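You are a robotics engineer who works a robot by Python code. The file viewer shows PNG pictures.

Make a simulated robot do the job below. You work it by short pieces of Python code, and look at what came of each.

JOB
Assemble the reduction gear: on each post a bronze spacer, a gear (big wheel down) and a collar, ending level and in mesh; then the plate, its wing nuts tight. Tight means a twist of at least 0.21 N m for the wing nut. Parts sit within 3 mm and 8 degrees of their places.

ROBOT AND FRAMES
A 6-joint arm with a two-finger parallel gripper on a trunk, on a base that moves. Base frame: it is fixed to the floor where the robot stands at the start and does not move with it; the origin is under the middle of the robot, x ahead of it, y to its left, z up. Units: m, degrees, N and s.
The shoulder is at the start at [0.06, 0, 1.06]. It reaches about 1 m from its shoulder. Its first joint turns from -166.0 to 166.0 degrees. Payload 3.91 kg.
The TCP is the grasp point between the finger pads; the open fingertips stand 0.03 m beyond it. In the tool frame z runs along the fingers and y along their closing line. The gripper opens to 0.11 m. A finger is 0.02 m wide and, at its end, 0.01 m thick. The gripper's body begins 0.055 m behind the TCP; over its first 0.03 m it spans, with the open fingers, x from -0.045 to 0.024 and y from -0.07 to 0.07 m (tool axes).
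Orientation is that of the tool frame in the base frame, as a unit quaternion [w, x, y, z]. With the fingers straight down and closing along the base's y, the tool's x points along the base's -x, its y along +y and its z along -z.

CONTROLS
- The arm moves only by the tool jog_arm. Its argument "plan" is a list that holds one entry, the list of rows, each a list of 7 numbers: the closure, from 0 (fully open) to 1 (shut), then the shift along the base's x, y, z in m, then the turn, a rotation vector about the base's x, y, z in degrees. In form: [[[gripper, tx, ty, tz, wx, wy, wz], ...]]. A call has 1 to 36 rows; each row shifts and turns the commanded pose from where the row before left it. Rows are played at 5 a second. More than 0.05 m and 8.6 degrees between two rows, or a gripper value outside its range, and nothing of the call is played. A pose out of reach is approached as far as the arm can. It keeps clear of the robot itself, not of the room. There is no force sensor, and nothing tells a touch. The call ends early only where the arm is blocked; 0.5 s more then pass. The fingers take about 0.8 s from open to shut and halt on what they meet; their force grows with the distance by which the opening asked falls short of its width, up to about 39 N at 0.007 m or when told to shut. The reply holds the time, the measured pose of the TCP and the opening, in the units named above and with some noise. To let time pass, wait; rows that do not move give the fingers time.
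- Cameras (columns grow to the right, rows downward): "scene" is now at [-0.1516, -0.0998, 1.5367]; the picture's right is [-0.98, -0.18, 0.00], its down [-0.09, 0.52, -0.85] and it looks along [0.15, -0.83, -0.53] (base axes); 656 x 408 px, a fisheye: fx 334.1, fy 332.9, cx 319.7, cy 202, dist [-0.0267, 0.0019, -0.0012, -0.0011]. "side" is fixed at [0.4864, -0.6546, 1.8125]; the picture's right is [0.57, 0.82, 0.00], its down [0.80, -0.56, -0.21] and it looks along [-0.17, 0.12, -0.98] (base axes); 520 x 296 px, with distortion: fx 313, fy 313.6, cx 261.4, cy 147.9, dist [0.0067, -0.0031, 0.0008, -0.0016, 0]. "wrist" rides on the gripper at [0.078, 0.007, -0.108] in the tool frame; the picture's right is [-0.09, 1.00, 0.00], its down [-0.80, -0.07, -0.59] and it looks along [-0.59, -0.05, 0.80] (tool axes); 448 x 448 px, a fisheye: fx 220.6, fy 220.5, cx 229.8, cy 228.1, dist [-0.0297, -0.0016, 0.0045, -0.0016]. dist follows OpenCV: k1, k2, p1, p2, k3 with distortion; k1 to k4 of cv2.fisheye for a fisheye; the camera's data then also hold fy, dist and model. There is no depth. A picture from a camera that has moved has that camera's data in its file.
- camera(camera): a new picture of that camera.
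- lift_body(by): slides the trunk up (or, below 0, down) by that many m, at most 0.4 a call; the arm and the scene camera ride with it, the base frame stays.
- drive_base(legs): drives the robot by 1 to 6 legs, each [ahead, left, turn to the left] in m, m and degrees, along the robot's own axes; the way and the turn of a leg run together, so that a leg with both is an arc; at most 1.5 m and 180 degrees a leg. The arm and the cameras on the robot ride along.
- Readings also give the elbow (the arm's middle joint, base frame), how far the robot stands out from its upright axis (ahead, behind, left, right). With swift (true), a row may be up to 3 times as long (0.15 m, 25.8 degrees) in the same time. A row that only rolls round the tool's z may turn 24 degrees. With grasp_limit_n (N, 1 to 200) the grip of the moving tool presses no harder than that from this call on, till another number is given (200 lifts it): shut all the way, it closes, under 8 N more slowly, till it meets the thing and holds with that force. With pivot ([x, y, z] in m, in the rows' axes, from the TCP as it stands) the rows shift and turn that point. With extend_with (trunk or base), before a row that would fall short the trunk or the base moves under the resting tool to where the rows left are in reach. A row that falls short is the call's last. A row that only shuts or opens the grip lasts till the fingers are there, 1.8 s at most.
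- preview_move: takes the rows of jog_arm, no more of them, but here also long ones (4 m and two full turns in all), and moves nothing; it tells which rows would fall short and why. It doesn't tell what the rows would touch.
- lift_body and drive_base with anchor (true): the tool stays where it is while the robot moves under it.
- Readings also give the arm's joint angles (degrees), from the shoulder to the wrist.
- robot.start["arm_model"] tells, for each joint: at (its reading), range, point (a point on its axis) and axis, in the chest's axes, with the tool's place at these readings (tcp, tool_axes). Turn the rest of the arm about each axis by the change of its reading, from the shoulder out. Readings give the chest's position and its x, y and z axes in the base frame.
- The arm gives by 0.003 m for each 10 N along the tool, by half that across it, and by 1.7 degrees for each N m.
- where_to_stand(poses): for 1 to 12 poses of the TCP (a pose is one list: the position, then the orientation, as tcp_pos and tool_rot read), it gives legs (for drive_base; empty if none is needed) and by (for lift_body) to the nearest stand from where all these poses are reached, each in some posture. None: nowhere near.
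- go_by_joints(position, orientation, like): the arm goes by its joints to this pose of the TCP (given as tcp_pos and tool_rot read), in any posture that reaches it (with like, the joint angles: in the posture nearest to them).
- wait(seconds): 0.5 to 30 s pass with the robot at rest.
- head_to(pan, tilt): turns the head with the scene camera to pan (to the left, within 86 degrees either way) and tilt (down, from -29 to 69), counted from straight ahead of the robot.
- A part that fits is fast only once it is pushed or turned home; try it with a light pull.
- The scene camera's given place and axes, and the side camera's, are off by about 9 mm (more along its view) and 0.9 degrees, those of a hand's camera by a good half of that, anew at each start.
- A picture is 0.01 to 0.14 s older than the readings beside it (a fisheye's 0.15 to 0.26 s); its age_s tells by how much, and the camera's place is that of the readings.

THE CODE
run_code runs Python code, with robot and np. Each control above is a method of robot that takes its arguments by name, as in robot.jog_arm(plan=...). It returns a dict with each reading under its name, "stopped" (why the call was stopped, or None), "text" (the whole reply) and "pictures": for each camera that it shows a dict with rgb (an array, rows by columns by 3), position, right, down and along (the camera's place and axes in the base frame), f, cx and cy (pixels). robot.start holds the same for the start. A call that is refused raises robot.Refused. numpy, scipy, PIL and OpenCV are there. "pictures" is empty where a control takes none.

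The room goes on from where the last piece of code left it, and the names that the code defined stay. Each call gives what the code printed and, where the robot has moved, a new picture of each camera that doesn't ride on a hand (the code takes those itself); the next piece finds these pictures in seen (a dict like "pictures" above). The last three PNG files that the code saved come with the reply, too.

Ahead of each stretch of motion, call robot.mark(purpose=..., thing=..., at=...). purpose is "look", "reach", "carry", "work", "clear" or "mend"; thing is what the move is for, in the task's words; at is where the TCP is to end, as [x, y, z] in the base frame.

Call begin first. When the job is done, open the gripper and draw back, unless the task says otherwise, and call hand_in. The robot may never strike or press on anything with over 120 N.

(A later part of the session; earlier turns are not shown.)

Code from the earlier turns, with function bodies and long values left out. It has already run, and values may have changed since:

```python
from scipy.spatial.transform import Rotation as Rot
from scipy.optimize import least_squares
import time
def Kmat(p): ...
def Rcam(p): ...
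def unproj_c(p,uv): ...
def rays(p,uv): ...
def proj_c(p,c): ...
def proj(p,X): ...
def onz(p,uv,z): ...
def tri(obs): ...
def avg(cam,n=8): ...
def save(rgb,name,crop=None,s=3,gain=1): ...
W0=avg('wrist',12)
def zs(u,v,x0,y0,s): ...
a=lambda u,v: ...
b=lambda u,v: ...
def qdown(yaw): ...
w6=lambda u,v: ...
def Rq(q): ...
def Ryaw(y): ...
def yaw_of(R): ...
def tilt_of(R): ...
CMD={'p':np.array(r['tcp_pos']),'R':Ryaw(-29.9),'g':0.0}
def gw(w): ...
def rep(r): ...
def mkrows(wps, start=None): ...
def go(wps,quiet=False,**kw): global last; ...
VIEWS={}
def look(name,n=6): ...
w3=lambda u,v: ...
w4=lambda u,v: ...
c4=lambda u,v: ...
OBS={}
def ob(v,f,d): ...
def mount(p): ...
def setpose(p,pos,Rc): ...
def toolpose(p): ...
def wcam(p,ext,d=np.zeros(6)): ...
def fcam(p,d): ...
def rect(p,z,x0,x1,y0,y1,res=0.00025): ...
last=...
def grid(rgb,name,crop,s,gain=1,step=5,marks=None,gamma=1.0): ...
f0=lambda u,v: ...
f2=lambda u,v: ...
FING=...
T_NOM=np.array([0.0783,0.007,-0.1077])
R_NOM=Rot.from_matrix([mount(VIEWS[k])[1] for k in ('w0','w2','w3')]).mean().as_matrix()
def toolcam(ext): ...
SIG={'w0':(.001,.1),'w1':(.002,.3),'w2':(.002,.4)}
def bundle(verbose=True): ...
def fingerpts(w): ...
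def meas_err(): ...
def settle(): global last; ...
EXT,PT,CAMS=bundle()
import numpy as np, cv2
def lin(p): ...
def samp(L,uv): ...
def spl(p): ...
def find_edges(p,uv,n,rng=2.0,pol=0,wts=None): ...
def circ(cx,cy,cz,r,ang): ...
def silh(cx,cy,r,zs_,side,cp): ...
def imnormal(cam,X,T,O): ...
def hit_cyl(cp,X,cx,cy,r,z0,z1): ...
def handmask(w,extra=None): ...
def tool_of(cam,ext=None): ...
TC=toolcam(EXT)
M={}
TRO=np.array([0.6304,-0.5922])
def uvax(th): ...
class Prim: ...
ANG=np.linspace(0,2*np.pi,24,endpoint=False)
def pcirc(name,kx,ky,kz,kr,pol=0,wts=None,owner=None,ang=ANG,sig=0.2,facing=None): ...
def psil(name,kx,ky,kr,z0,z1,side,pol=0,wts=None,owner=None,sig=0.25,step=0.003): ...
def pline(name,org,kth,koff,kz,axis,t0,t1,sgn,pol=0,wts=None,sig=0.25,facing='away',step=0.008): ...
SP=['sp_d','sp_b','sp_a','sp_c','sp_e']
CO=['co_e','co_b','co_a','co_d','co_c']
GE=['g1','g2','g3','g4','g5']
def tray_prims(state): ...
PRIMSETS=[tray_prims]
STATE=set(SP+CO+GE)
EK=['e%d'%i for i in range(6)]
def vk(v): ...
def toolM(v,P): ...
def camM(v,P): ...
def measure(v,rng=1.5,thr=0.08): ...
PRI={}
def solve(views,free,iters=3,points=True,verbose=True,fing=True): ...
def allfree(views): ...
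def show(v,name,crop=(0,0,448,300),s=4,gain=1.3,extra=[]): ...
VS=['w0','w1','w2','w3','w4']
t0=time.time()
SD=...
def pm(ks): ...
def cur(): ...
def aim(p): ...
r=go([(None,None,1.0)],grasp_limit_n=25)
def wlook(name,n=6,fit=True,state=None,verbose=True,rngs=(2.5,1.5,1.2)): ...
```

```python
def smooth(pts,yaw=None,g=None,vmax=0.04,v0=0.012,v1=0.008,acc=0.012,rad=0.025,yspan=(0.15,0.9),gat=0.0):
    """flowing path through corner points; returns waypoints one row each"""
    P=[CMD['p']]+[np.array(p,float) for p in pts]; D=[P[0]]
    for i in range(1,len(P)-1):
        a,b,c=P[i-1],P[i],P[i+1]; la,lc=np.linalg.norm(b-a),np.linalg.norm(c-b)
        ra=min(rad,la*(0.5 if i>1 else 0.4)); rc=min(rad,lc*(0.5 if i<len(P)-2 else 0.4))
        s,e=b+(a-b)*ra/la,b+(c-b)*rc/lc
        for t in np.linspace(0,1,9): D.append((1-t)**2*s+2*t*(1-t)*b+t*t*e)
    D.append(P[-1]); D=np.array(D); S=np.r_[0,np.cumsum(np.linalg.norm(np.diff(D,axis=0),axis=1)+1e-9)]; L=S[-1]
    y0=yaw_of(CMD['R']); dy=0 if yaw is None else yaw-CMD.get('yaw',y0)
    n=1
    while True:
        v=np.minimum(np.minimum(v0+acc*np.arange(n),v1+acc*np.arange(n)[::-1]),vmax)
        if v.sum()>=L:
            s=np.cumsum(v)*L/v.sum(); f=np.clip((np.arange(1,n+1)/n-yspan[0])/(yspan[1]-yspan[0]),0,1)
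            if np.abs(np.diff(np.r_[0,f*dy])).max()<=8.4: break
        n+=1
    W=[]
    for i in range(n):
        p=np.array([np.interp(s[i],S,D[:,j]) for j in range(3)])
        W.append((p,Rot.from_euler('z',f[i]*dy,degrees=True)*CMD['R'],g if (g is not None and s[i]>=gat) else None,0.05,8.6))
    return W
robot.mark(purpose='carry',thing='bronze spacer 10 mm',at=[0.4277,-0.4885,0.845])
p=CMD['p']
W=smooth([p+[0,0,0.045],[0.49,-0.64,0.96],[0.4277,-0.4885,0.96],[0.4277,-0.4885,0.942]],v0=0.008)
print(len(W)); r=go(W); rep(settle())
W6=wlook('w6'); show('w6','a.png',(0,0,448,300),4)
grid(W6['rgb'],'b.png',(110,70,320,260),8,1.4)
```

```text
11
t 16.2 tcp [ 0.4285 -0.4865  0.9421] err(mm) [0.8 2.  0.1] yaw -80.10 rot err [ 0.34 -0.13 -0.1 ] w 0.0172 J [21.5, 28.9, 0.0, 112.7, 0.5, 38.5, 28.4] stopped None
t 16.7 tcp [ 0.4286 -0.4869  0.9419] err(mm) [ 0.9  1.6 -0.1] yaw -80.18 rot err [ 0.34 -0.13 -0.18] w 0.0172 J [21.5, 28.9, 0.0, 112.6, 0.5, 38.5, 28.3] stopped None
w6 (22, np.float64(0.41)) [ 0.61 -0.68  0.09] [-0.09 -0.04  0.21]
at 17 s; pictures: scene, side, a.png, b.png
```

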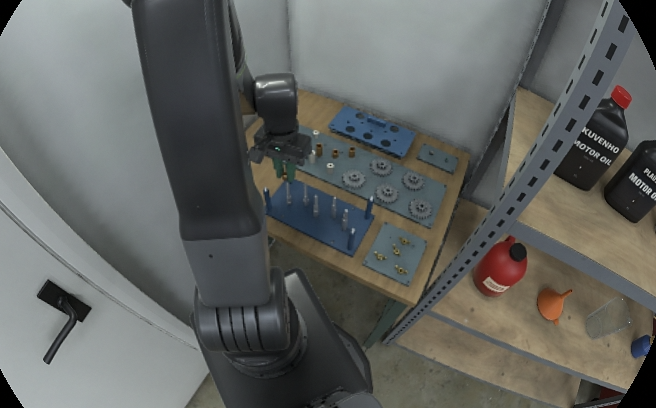

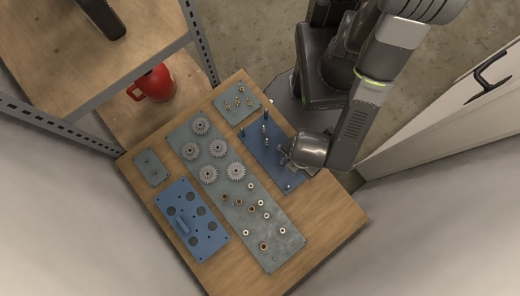

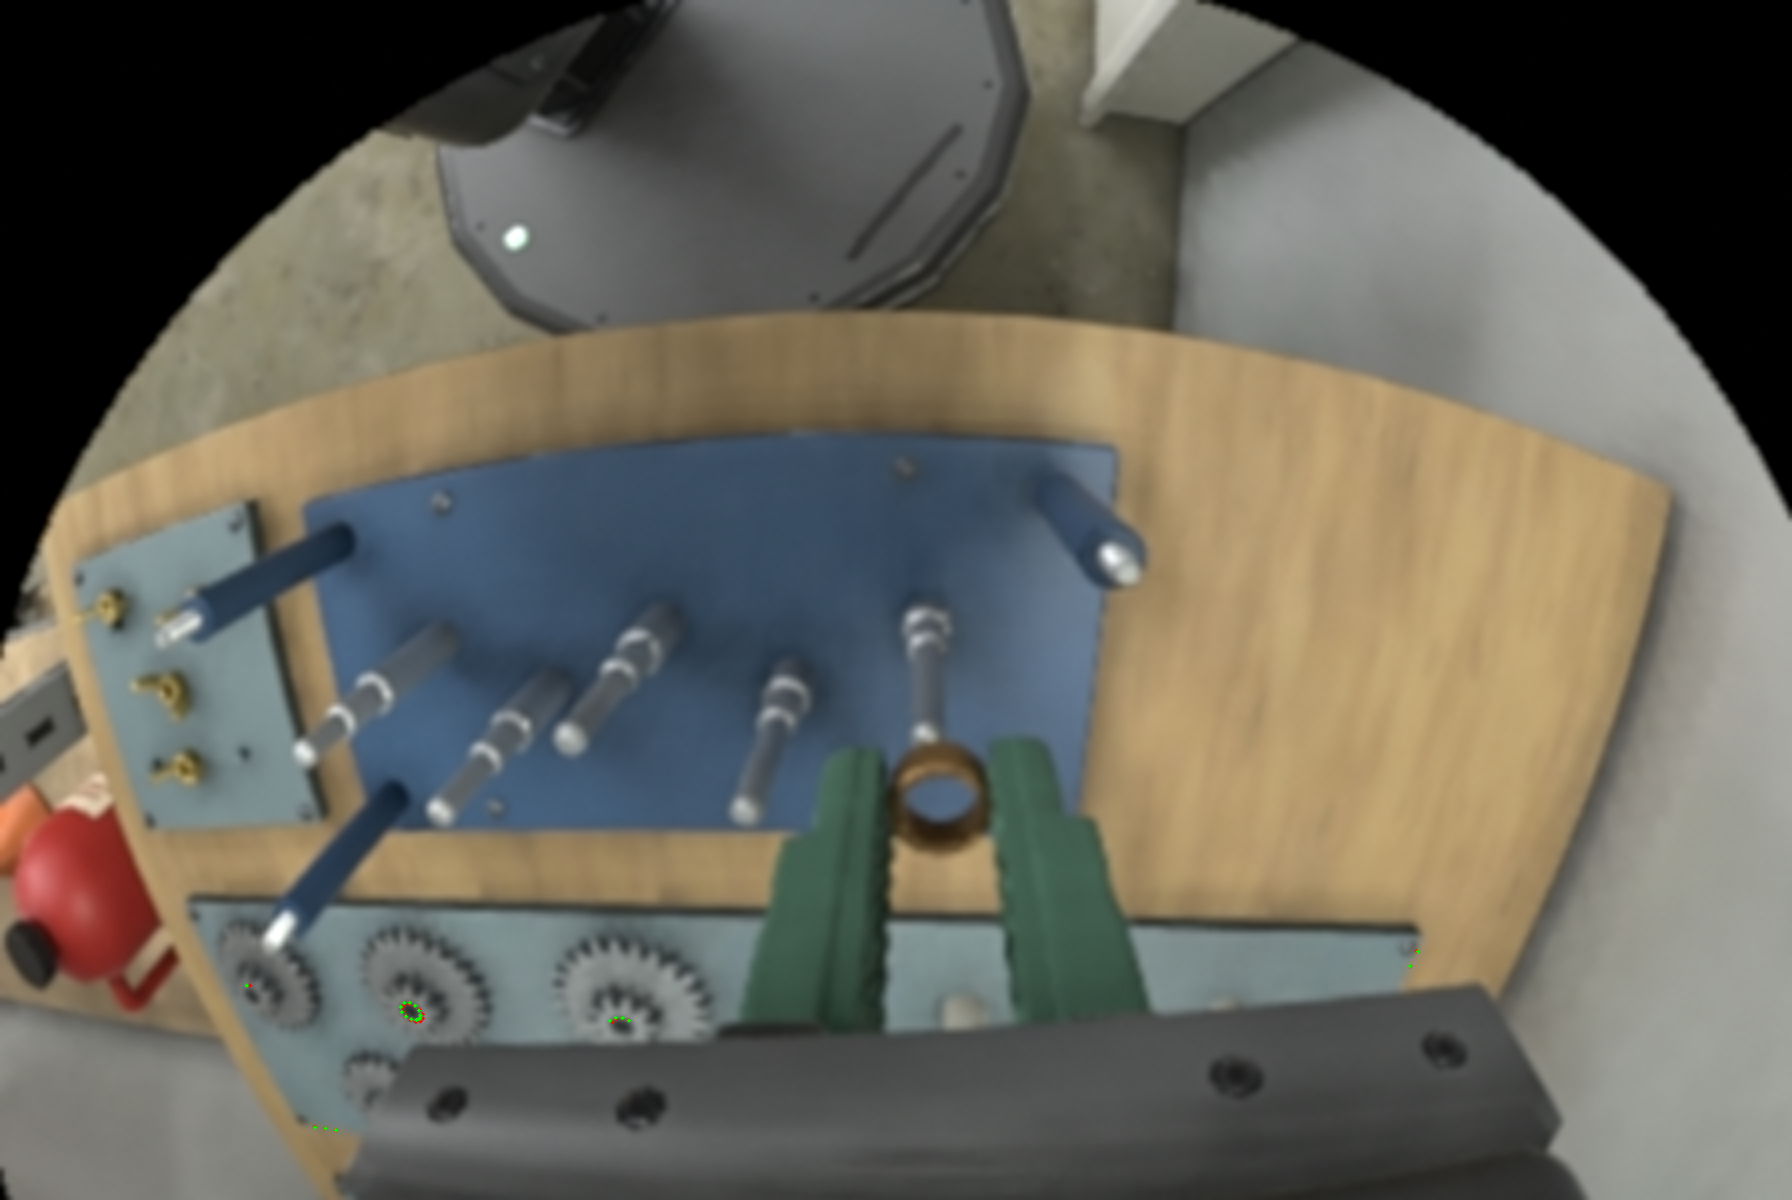

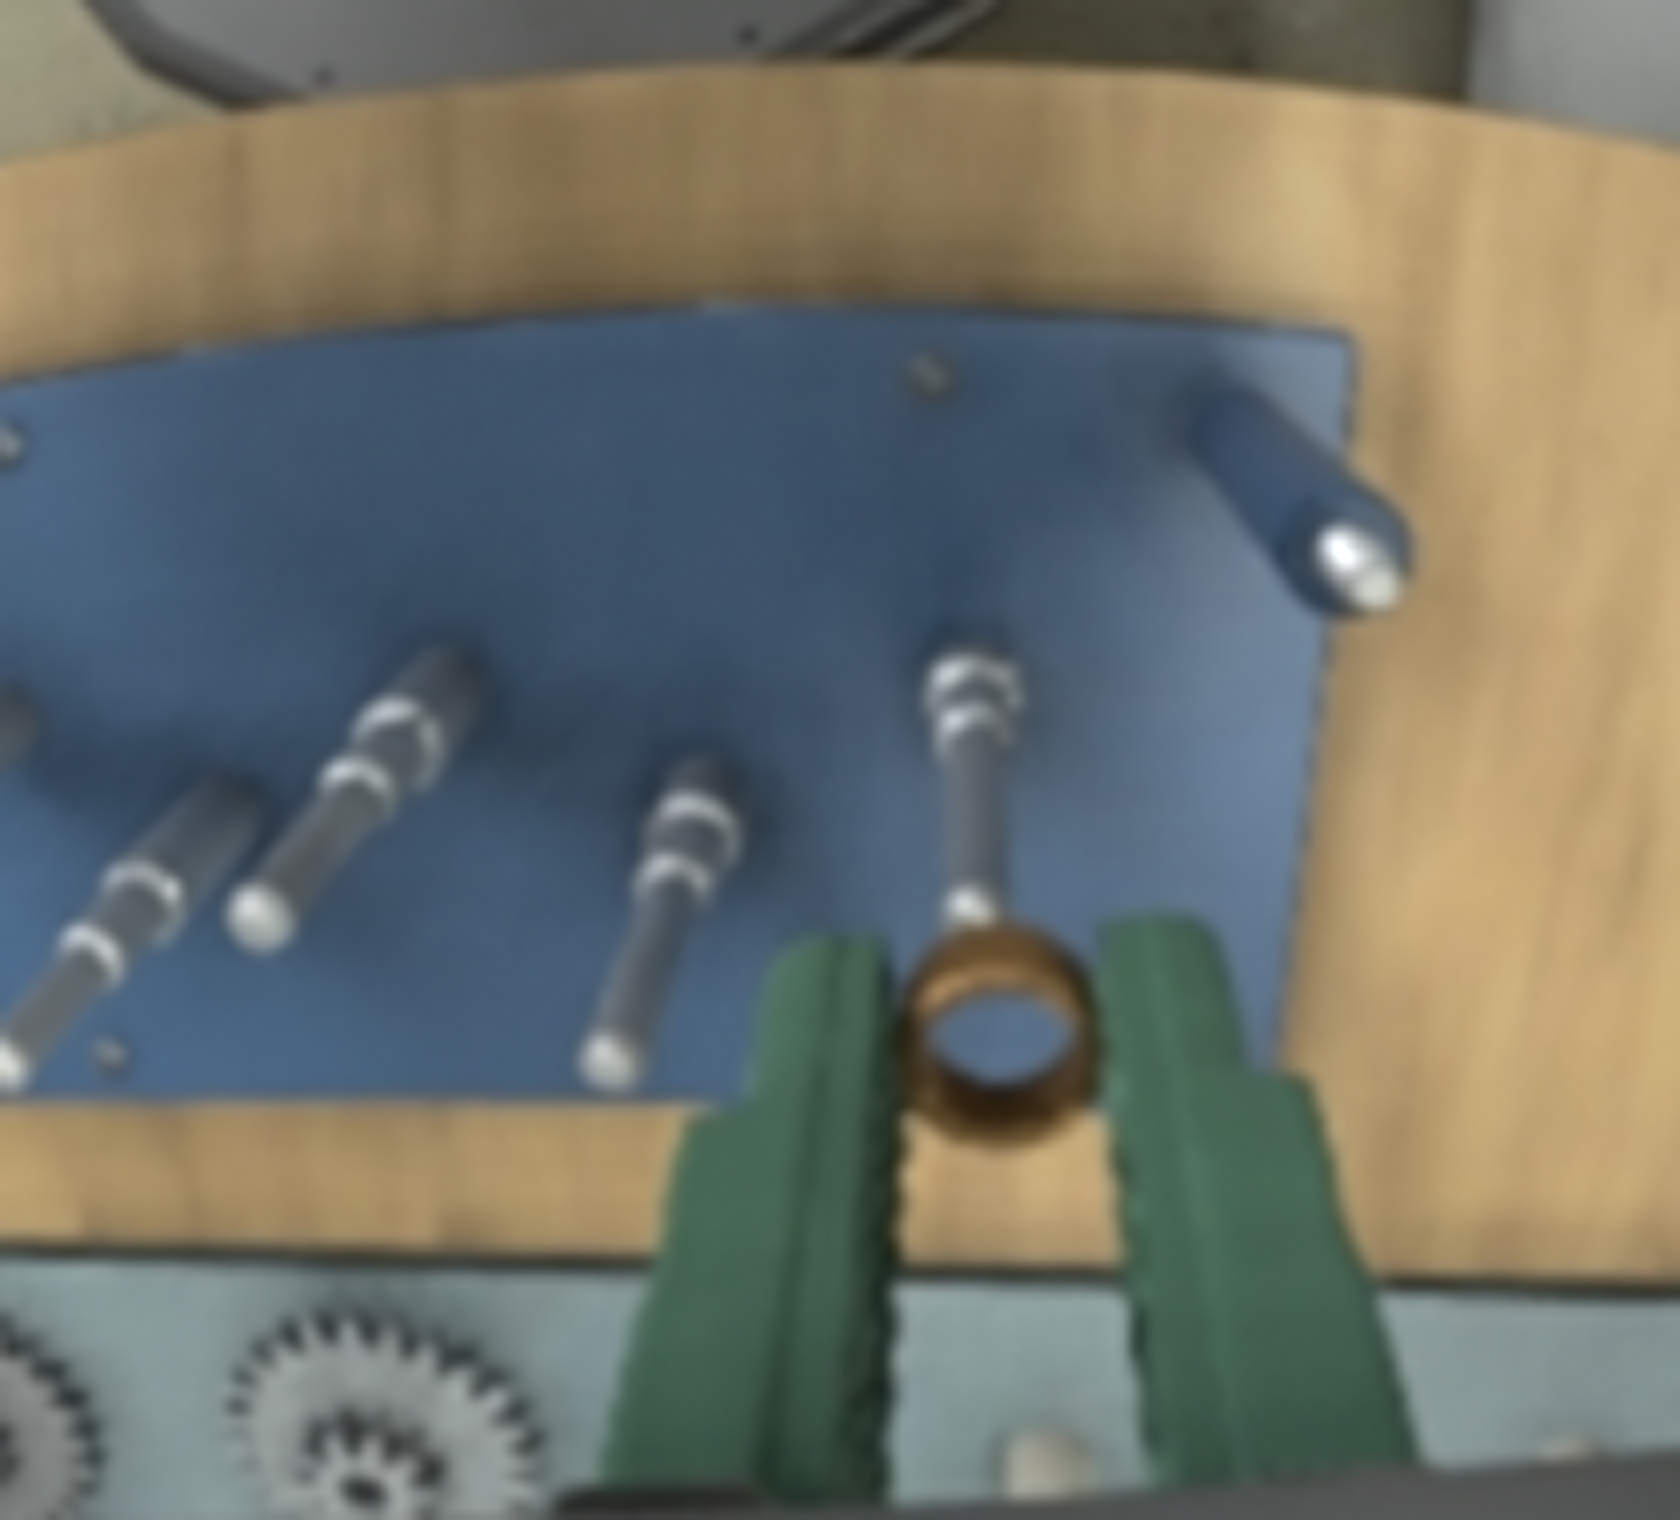

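```python
for k in vk('w6'): M[k]=0.
b8=lambda u,v: zs(u,v,110,70,8)
def trw(lst): 
    X,e=tri([(camM(v,M),uv) for v,uv in lst]); return X,np.round(e,1).ravel()
T={'p1':[('w6',w4(305,750)),('w1',OBS[('w1','p1')]),('w0',OBS[('w0','p1')])],
'p2':[('w6',w4(441,809)),('w2',OBS[('w2','p2')]),('w0',OBS[('w0','p2')])],
'p3':[('w6',b8(260,915)),('w2',OBS[('w2','p3')]),('w0',OBS[('w0','p3')]),('w1',OBS[('w1','p3')])],
'p4':[('w6',b8(610,1058)),('w2',OBS[('w2','p4')]),('w0',OBS[('w0','p4')]),('w1',OBS[('w1','p4')])],
'p5':[('w6',b8(970,912)),('w2',OBS[('w2','p5')]),('w0',OBS[('w0','p5')]),('w1',OBS[('w1','p5')])],
'sD':[('w6',b8(1376,587)),('w2',w4(1408,300)),('w1',w3(929,433))],
'sDb':[('w6',b8(1340,550)),('w2',w4(1380,300))],
'sC':[('w2',w4(1186,534)),('w1',w3(786,524)),('w0',w6(620,1214))],
'sB':[('w6',w4(272,944)),('w2',w4(484,99)),('w1',w3(520,215))],
'sA':[('w6',w4(164,637)),('w1',w3(673,103)),('w0',w6(632,497))],
'cD':[('w6',b8(1354,343)),('w0',w6(973,1075))],'cB':[('w2',w4(548,171)),('w0',w6(515,555)),('w1',w3(517,232))],'cA':[('w6',w4(304,505)),('w0',w6(803,425))],'cC':[('w2',w4(1121,536)),('w4',w4(860,90)),('w3',w4(870,173))]}
for k,l in T.items(): print(k,*trw(l))
```

```text
p1 [ 0.2744 -0.4963  0.8893] [ 0.7  1.6  0.6 -0.6  0.2 -0.3]
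p2 [ 0.3132 -0.5124  0.8887] [ 0.8  1.5  0.1 -0.7  0.4 -0.4]
p3 [ 0.3508 -0.4926  0.8888] [ 1.2  1.5 -0.2 -0.7  0.3 -0.2  0.1 -0.2]
p4 [ 0.3902 -0.5083  0.8886] [ 1.8  1.5 -0.1 -0.6  0.1 -0.2  0.  -0.6]
p5 [ 0.4272 -0.4882  0.8886] [ 1.3  1.7 -0.3 -0.6  0.3 -0.2  0.  -0.3]
sD [ 0.461  -0.4469  0.8946] [ 1.3  0.7 -0.2 -0.2 -0.1 -0.4]
sDb [ 0.4605 -0.447   0.8781] [ 0.9  0.3 -0.4 -0.5]
sC [ 0.4663 -0.5438  0.895 ] [-0.4  0.   0.2 -0.1  0.   0.1]
sB [ 0.2415 -0.5561  0.8939] [ 0.6  0.6  0.5 -0.3 -0.2 -0.5]
sA [ 0.238  -0.46    0.8973] [ 0.4  1.8  0.1 -0.9  0.7  0.2]
cD [ 0.4731 -0.4309  0.8071] [-0.6  0.3  0.2  0.2]
cB [ 0.2302 -0.5743  0.8047] [-0.7  1.7 -0.5  0.1  1.4 -1.3]
cA [ 0.222  -0.4444  0.8091] [ 0. -0. -0. -0.]
cC [ 0.4825 -0.5572  0.8029] [-0.  -0.  -0.3 -0.3  0.3  0.2]
at 17 s; pictures: none, as the robot has not moved
```

```python
for k in ('p1','p2','p3','p4','p5','sA','sB','sC','sD'):
    X,_=trw(T[k]); M[k+'x'],M[k+'y']=X[:2]
M['sAx'],M['sAy']=0.2368,-0.4597
M.update(bz=0.8075,pr1=0.006,pr2=0.0047,pr3=0.0035,prt=0.0035,ptz=0.8875,sr=0.006,srt=0.006,sz=0.879,str=0.003,bth=M['trth'],bf=0.0635,bb=-0.0635,br=0.126,bl=-0.126,tabz=0.803,tabf=0.107,tabth=M['trth'])
BO=np.array([0.3513,-0.5018]); POSTS=['p5','p4','p3','p2','p1']; STUDS=['sA','sB','sC','sD']
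WG=[1,0,-1]
def base_prims(state):
    L=[]; occ=[]; bz=M['bz']
    for i,k in enumerate(POSTS):
        h=bz+0.010+0.009*i; top=bz
        if 'S'+k in state: top=h; occ.append((k+'S',M[k+'x'],M[k+'y'],0.0102,bz,h+0.001))
        if 'G'+k in state: top=h+0.019; occ+=[(k+'G',M[k+'x'],M[k+'y'],0.034,h,h+0.010),(k+'G',M[k+'x'],M[k+'y'],0.016,h,h+0.02)]
        if 'C'+k in state: top=bz+0.075; occ.append((k+'C',M[k+'x'],M[k+'y'],0.009,bz,top))
        if 'PLATE' in state: continue
        for sd in(-1,1):
            if top<=bz and i>=2: L.append(psil(k+'1',k+'x',k+'y','pr1',bz+0.008,h-0.006,sd,-1,WG,k,sig=0.35))
            if top<0.87: L.append(psil(k+'3',k+'x',k+'y','pr3',max(h+0.022,top+0.004),0.882,sd,-1,WG,k,step=0.002))
        L.append(pcirc(k+'t',k+'x',k+'y','ptz','prt',-1,[1,0,0],k,ang=ANG[::2],sig=0.35))
        occ+=[(k,M[k+'x'],M[k+'y'],0.0072,bz,h),(k,M[k+'x'],M[k+'y'],0.0057,bz,h+0.018),(k,M[k+'x'],M[k+'y'],0.0047,bz,0.891)]
        if 'S'+k in state and 'G'+k not in state:
            M.setdefault('zS%d'%i,h)
    for k in STUDS:
        for sd in(-1,1): L.append(psil(k+'s',k+'x',k+'y','sr',bz+0.008,0.874,sd,+1,[.33,.33,.33],k,step=0.004))
        if 'PLATE' not in state: L.append(pcirc(k+'t',k+'x',k+'y','sz','srt',+1,[1,0,0],k+'no',ang=ANG[::2],sig=0.35,facing='away'))
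        occ+=[(k,M[k+'x'],M[k+'y'],0.0075,bz,0.878) ,(k,M[k+'x'],M[k+'y'],0.0042,bz,0.899)]
        L[-1].owner=k
    L+= [pline('bf',BO,'bth','bf','bz',0,-0.12,0.121,1,+1,WG),pline('bb',BO,'bth','bb','bz',0,-0.12,0.121,-1,+1,WG),pline('br',BO,'bth','br','bz',1,-0.058,0.059,1,+1,WG,step=0.006),pline('bl',BO,'bth','bl','bz',1,-0.058,0.059,-1,+1,WG,step=0.006)]
    return L,occ
PRIMSETS[:]=[tray_prims,base_prims]
def hold_mask(p,r,z0,z1,x=0,y=0):
    from scipy.spatial import ConvexHull
    m=handmask(p['width']); B=np.vstack([circ(x,y,z,r,ANG)[0] for z in(z0,z1)]); uv=proj(TC,B)
    m2=np.zeros_like(m); cv2.fillConvexPoly(m2,np.round(uv[ConvexHull(uv).vertices]).astype(np.int32),1)
    p['mask']=np.maximum(m,cv2.dilate(m2,np.ones((5,5),np.uint8)))
hold_mask(W6,0.0095,0.022,0.034)
SIGD=(.0008,.12)
for v in ('w3','w4','w5','w6'): SIG[v]=SIGD
for rng in (3,2.5,2):
    measure('w6',rng); solve(['w6'],vk('w6'),2,verbose=rng==2)
VS=['w0','w1','w2','w3','w4','w5','w6']
M['g1z']=0.8257;M['g1x']=PT['g1'][0];M['g1y']=PT['g1'][1]
for g_ in GE: PRI[g_+'z']=(0.8257,0.001)
for rng in (2.5,2,1.5,1.2):
    for v in VS: measure(v,rng)
    SD=solve(VS,allfree(VS),2,verbose=rng<1.3)
pm([k for k in M if k[0]!='w']); show('w6','a.png',(30,90,320,260),6); show('w2','b.png',(100,0,380,160),6);
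```

```text
w6 (347, np.float64(0.68)) [ 0.47 -0.85 -1.58] [-0.22  0.03  0.04]
w0 (980, np.float64(0.45)) [0.34 1.31 0.04] [0.1  0.04 0.05]
w1 (1131, np.float64(0.46)) [-0.94  0.39 -0.03] [-0.02 -0.15 -0.01]
w2 (978, np.float64(0.31)) [-1.3  -0.95 -1.18] [0.12 0.01 0.07]
w3 (734, np.float64(0.2)) [-0.28  0.26 -0.1 ] [-0.06  0.05 -0.01]
w4 (650, np.float64(0.27)) [-0.51  0.2  -0.08] [-0.03  0.06 -0.02]
w5 (554, np.float64(0.25)) [-0.1  -0.05  0.08] [-0.02  0.07 -0.03]
w6 (358, np.float64(0.27)) [ 1.03 -1.16  0.34] [0.02 0.04 0.1 ]
co_ax 393.87(0.41), co_ay -630.56(0.47), co_az 834.20(0.47), co_bx 454.85(0.38), co_by -635.93(0.47), co_bz 843.72(0.49), co_cx 496.35(0.40), co_cy -643.25(0.49), co_cz 816.99(0.56), co_dx 500.34(0.44), co_dy -724.14(0.61), co_dz 825.87(0.57), co_ex 558.80(0.46), co_ey -630.09(0.52), co_ez 852.43(0.55), g1x 136.06(0.97), g1y -651.84(0.88), g1z 826.30(0.72), g2x 231.40(0.65), g2y -646.70(0.64), g2z 825.55(0.53), g3x 327.10(0.51), g3y -641.31(0.52), g3z 825.28(0.49), g4x 188.03(0.82), g4y -725.08(0.79), g4z 825.74(0.60), g5x 283.58(0.62), g5y -719.73(0.65), g5z 825.52(0.50), sp_ax 375.23(0.46), sp_ay -714.87(0.55), sp_az 834.79(0.47), sp_bx 412.81(0.42), sp_by -688.00(0.52), sp_bz 825.64(0.49), sp_cx 453.96(0.40), sp_cy -668.78(0.50), sp_cz 843.54(0.49), sp_dx 507.13(0.42), sp_dy -685.27(0.56), sp_dz 816.91(0.60), sp_ex 562.47(0.54), sp_ey -701.58(0.67), sp_ez 853.22(0.69), sp_ro 9.35(0.04), sp_ri 6.73(0.03), sp_rs 9.28(0.04), co_ro 7.86(0.03), co_ri 4.25(0.02), co_rs 7.69(0.03), g_ri 5.05(0.06), trz 806.81(0.61), trth 56.91(1.80), trf 5.83(0.57), trb -148.19(0.76), trr 5.75(0.64), e0 -2.04(0.36), e1 -2.85(0.23), e2 -2.69(0.58), e3 7.92(1.03), e4 -2.09(1.13), e5 -1.11(1.71), f0 -0.59(0.11), f1 0.01(0.45), f2 0.59(0.17), p1x 274.17(0.56), p1y -497.02(0.57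), p2x 313.31(0.49), p2y -512.90(0.52), p3x 350.76(0.46), p3y -492.47(0.50), p4x 390.44(0.43), p4y -508.41(0.49), p5x 427.90(0.43), p5y -488.24(0.48), sAx 236.70(0.61), sAy -460.30(0.60), sBx 242.40(0.56), sBy -556.01(0.57), sCx 465.60(0.41), sCy -543.04(0.46), sDx 460.22(0.48), sDy -447.27(0.50), bz 808.95(0.58), pr1 5.95(0.15), pr2 4.70(0.00), pr3 3.49(0.04), prt 2.12(0.07), ptz 889.14(0.56), sr 6.83(0.04), srt 7.17(0.22), sz 883.12(0.82), str 3.00(0.00), bth 56.59(2.04), bf 64.32(0.56), bb -63.44(0.50), br 127.52(0.45), bl -127.97(0.62), tabz 803.00(0.00), tabf 107.00(0.00), tabth 56.47(0.00)
at 17 s; pictures: a.png, b.png
```

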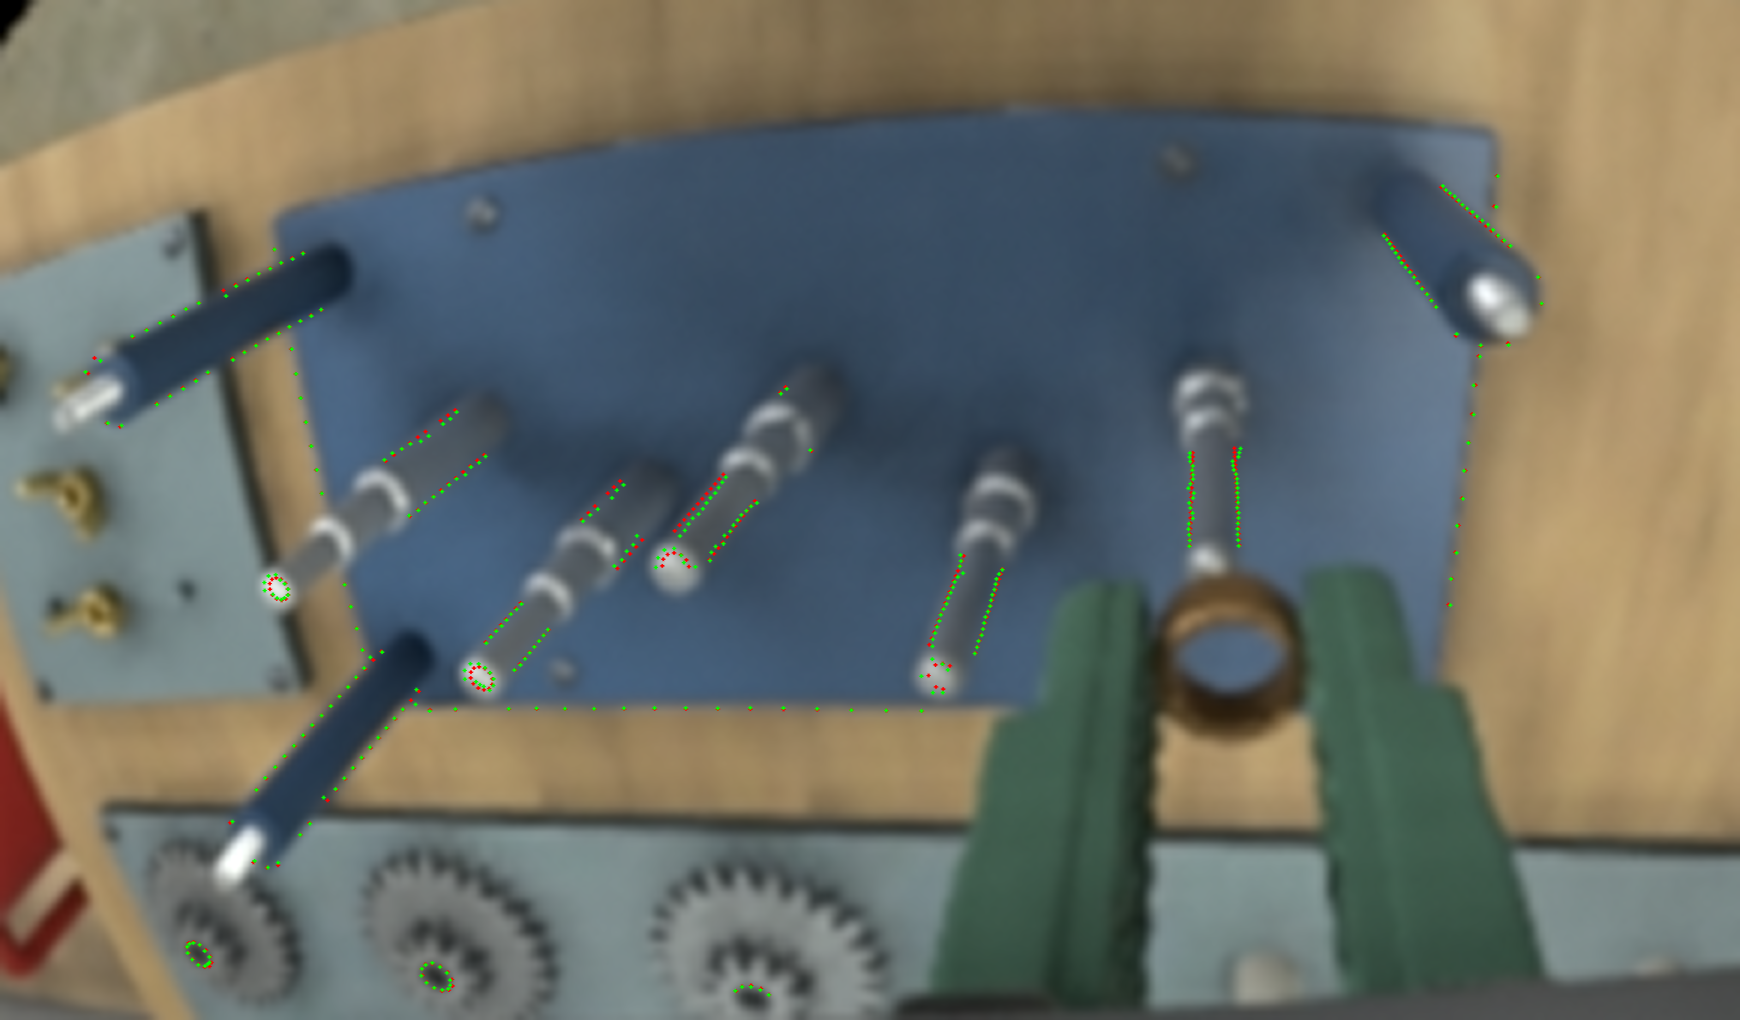

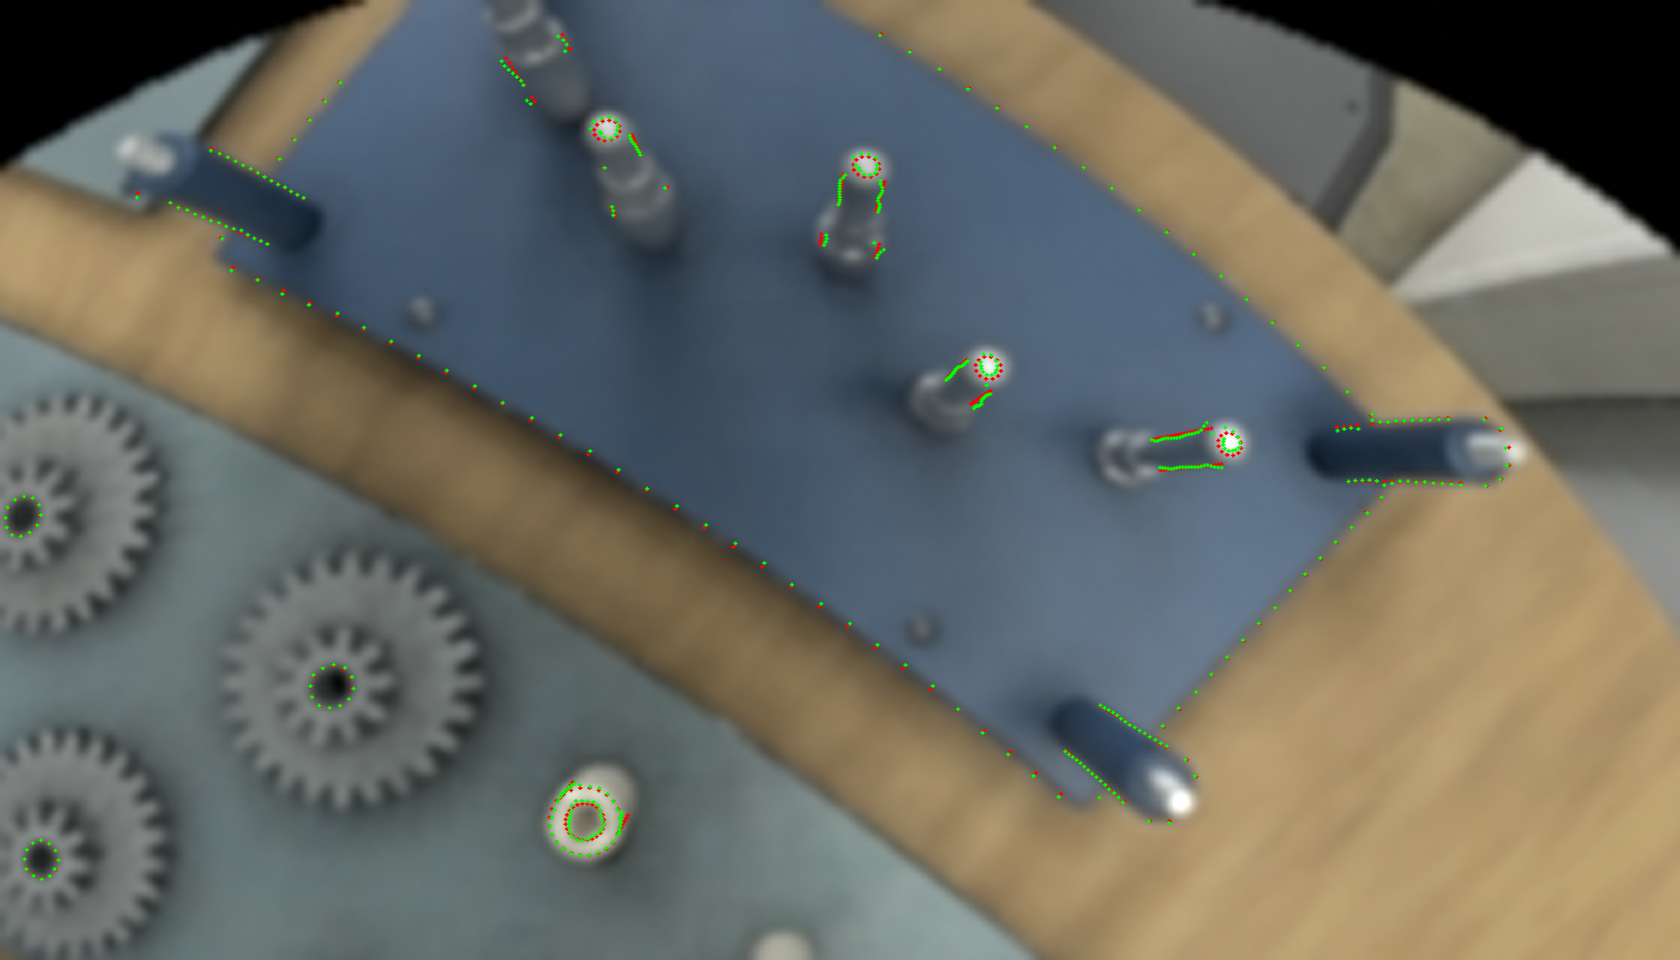

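```python
_bp=base_prims
def base_prims2(state):
    L,occ=_bp(state); return [p for p in L if not(p.name[0]=='p' and p.name[-1]=='t')],occ
PRIMSETS[:]=[tray_prims,base_prims2]
def refit(VS,rngs=(1.5,1.2),extra=[]):
    global SD,EXT,TC
    for rng in rngs:
        for v in VS: measure(v,rng)
        SD=solve(VS,allfree(VS)+extra,2,verbose=rng==rngs[-1])
    EXT=np.array([M[k] for k in EK]); TC=toolcam(EXT)
refit(VS)
pm([k+a_ for k in POSTS+STUDS for a_ in 'xy']+['bz','sz'])
for i in range(4): print(np.hypot(M[POSTS[i]+'x']-M[POSTS[i+1]+'x'],M[POSTS[i]+'y']-M[POSTS[i+1]+'y']))
def heldfit(p,circs,x0=(0.,0.),name=None,rngs=(2.5,1.5,1.2),crop=(195,165,275,255),fit_y=True):
    """circs: (z, r, angles deg, pol, wts); fits the axis (x,y) in the tool frame"""
    x=np.array(x0,float); dr=0.
    for rng in rngs:
        Q=[]
        for z,r_,ang,pol,wts in circs:
            X,O=circ(x[0],x[1],z,r_,np.radians(ang)); uv,n=imnormal(TC,X,np.c_[-O[:,1],O[:,0],0*O[:,0]],O)
            off,st,ok=find_edges(p,uv,n,rng,pol,wts); ok&=st>0.05
            Q.append((z,r_,np.radians(ang)[ok],(uv+off[:,None]*n)[ok],n[ok]))
        def f(y): return np.r_[np.concatenate([((proj(TC,circ(y[0],y[1],z,r_+y[2+i],an)[0])-q)*n).sum(1) for i,(z,r_,an,q,n) in enumerate(Q) if len(an)]),y[2:]/0.0005*0.3,(y[2:]-y[2:].mean())/0.0001*0.3]
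        s=least_squares(f,np.r_[x,np.zeros(len(Q))],x_scale=1e-3,loss='soft_l1',f_scale=0.3); x=s.x[:2]
    if name: grid(p['rgb'],name,crop,14,1.4,marks=[(proj(TC,circ(x[0],x[1],z,r_,np.radians(ang))[0]),(255,0,0)) for z,r_,ang,_,_ in circs]+[(q[3],(0,255,0)) for q in Q if len(q[3])])
    print('held xy mm',np.round(x*1e3,2),'dr',np.round(s.x[2:]*1e3,2),'n',[len(q[2]) for q in Q]); return x
A_N=np.arange(-56,57,8.); A_F=180+A_N
hx=heldfit(W6,[(0.0331,0.009,A_N,-1,WG),(0.0231,0.009,A_F,0,None)],name='a.png')
def offset(v,hx,zb,tgt):
    pt,Rt=toolM(v,M); X=pt+Rt@np.array([hx[0],hx[1],zb]); d=np.array(tgt)-X[:2]
    print('part bottom',X,'to go mm',np.round(d*1e3,2),'tilt',np.round(tilt_of(Rot.from_matrix(Rt)),2)); return d,X
def pxy(k): return np.array([M[k+'x'],M[k+'y']])
d,X=offset('w6',hx,0.0331,pxy('p5'))
```

```text
w0 (921, np.float64(0.46)) [ 0.21  1.71 -0.46] [0.05 0.03 0.05]
w1 (1066, np.float64(0.47)) [-1.41  0.81  0.09] [-0.06 -0.2   0.02]
w2 (930, np.float64(0.28)) [-1.59 -0.87 -0.82] [ 0.14 -0.04  0.1 ]
w3 (734, np.float64(0.19)) [-0.25  0.25  0.07] [-0.05  0.03  0.  ]
w4 (652, np.float64(0.27)) [-0.49  0.17  0.03] [-0.03  0.04 -0.01]
w5 (551, np.float64(0.25)) [-0.08 -0.07  0.17] [-0.01  0.05 -0.02]
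w6 (320, np.float64(0.23)) [ 1.17 -1.44  0.24] [0.04 0.04 0.06]
p5x 427.94(0.43), p5y -488.09(0.49), p4x 390.36(0.43), p4y -509.37(0.55), p3x 350.94(0.47), p3y -493.04(0.52), p2x 313.44(0.50), p2y -513.19(0.53), p1x 274.20(0.59), p1y -497.67(0.58), sAx 236.72(0.62), sAy -460.42(0.61), sBx 242.44(0.57), sBy -556.04(0.57), sCx 465.56(0.41), sCy -542.95(0.46), sDx 459.98(0.48), sDy -447.23(0.50), bz 808.81(0.58), sz 883.15(0.85)
0.04318751986794275
0.0426739813503873
0.04257285364081621
0.04219078151429664
held xy mm [-0.33 -0.04] dr [0.2  0.27] n [15, 15]
part bottom [ 0.4298 -0.4884  0.909 ] to go mm [-1.89  0.36] tilt [ 0.37 -0.09 -0.  ]
at 17 s; pictures: a.png
```

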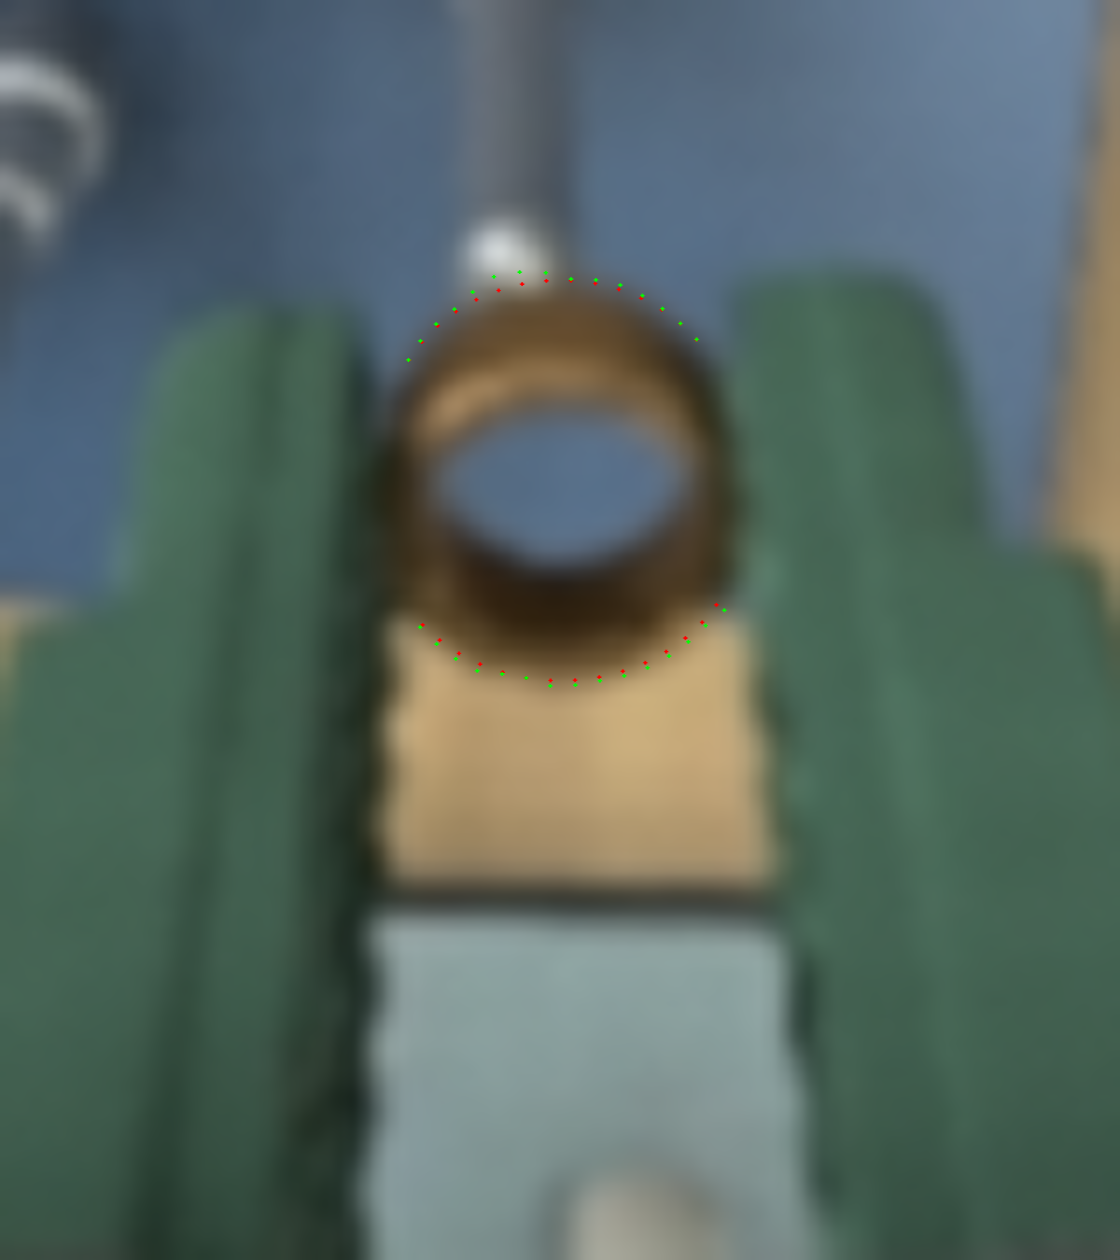

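```python
p=CMD['p']+[d[0],d[1],0]
r=go(smooth([p+[0,0,-0.008],p+[0,0,0.843-X[2]]],vmax=0.016,v0=0.006,v1=0.006,acc=0.006)); rep(settle())
def hlook(name,hold=None,prev=None,n=6,state=None,verbose=True):
    p=wlook(name,n,fit=False,state=state)
    if hold: hold_mask(p,*hold)
    if prev:
        for a_,b_ in zip(vk(name),vk(prev)): M[a_]=M[b_]
    SIG[name]=(.0012,.12)
    for rng in (2.5,1.5,1.2):
        measure(name,rng); solve([name],vk(name),2,verbose=verbose and rng==1.2)
    return p
W7=hlook('w7',(0.0095,0.022,0.034),'w6'); show('w7','a.png',(30,60,400,270),5)
d,X=offset('w7',hx,0.0331,pxy('p5'))
```

```text
t 18.4 tcp [ 0.4276 -0.4884  0.8759] err(mm) [ 1.8 -0.3 -0.1] yaw -80.18 rot err [ 0.34 -0.13 -0.18] w 0.0172 J [21.9, 39.0, 0.0, 114.5, 0.7, 26.6, 27.8] stopped None
t 18.9 tcp [ 0.4278 -0.4885  0.876 ] err(mm) [ 2.  -0.4  0. ] yaw -80.18 rot err [ 0.34 -0.13 -0.18] w 0.0172 J [21.9, 39.0, 0.0, 114.5, 0.6, 26.6, 27.8] stopped None
w7 (231, np.float64(0.28)) [-1.02  0.24 -0.2 ] [0.02 0.05 0.02]
part bottom [ 0.4268 -0.4884  0.8427] to go mm [1.11 0.3 ] tilt [ 0.35 -0.08 -0.  ]
at 19 s; pictures: scene, side, a.png
```

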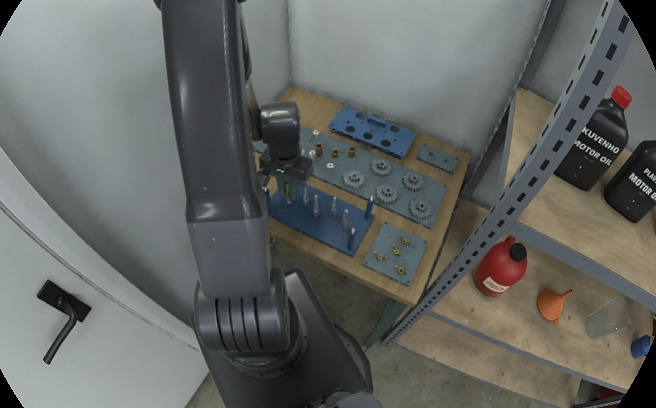

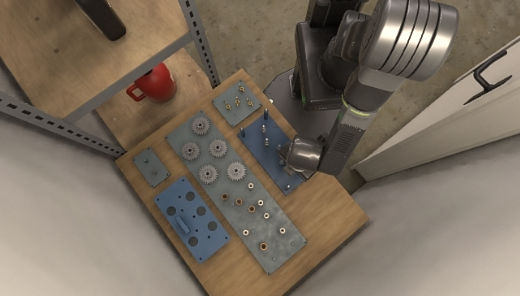

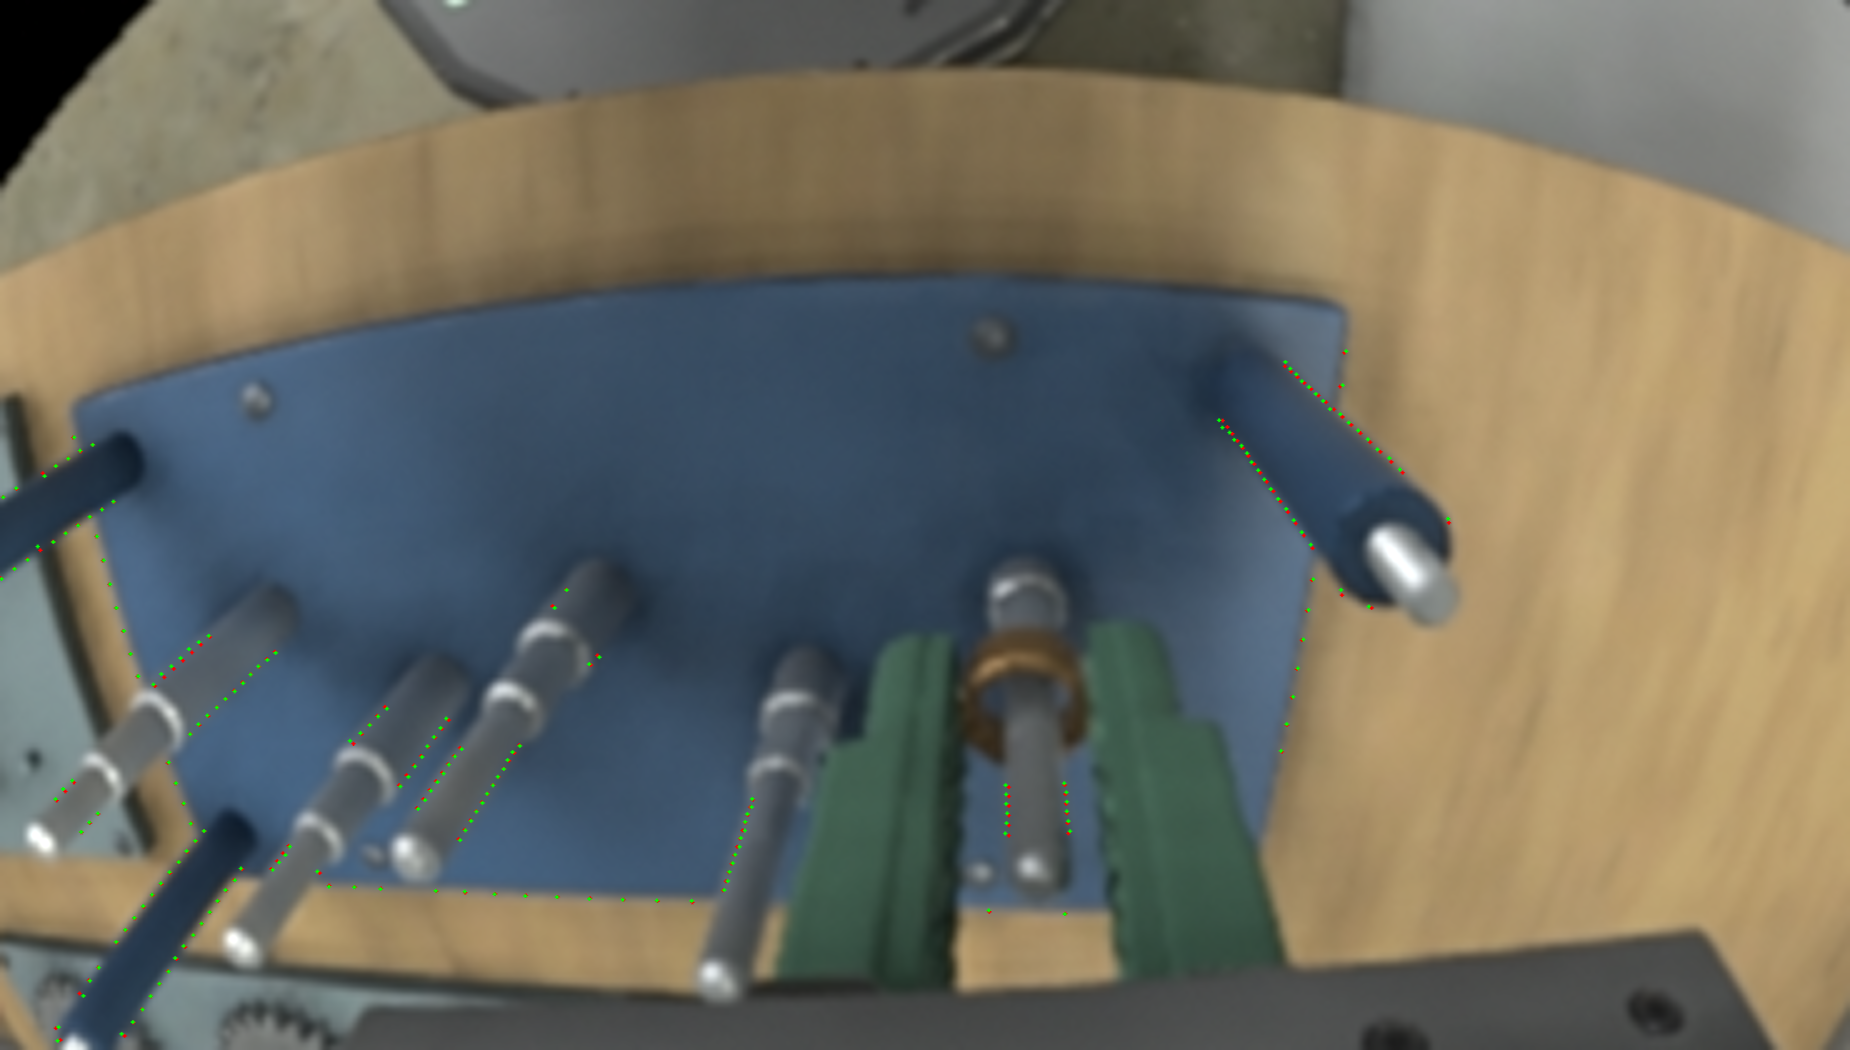

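```python
p=CMD['p']+[d[0],d[1],0]
r=go(smooth([p+[0,0,-0.004],p+[0,0,0.8098-X[2]]],vmax=0.009,v0=0.004,v1=0.003,acc=0.003)); rep(settle())
W8=hlook('w8',(0.0095,0.022,0.034),'w7'); show('w8','a.png',(30,60,400,270),5)
hx2=heldfit(W8,[(0.0331,0.009,A_N,-1,WG)],x0=hx,name='b.png')
d,X=offset('w8',hx,0.0331,pxy('p5'))
```

```text
t 20.3 tcp [ 0.4276 -0.4874  0.8446] err(mm) [0.7 0.4 1.5] yaw -80.18 rot err [ 0.26 -0.22 -0.18] w 0.0172 J [21.8, 44.2, 0.0, 114.5, 0.8, 21.4, 27.7] stopped None
t 20.8 tcp [ 0.4275 -0.4873  0.8446] err(mm) [0.6 0.5 1.5] yaw -80.18 rot err [ 0.34 -0.13 -0.18] w 0.0172 J [21.8, 44.2, 0.0, 114.5, 0.8, 21.4, 27.7] stopped None
w8 (195, np.float64(0.3)) [-0.29 -0.87 -0.3 ] [0.05 0.09 0.02]
held xy mm [-0.39  0.2 ] dr [-0.4] n [14]
part bottom [ 0.4272 -0.4883  0.8112] to go mm [0.69 0.18] tilt [ 0.39 -0.04 -0.  ]
at 21 s; pictures: scene, side, a.png, b.png
```

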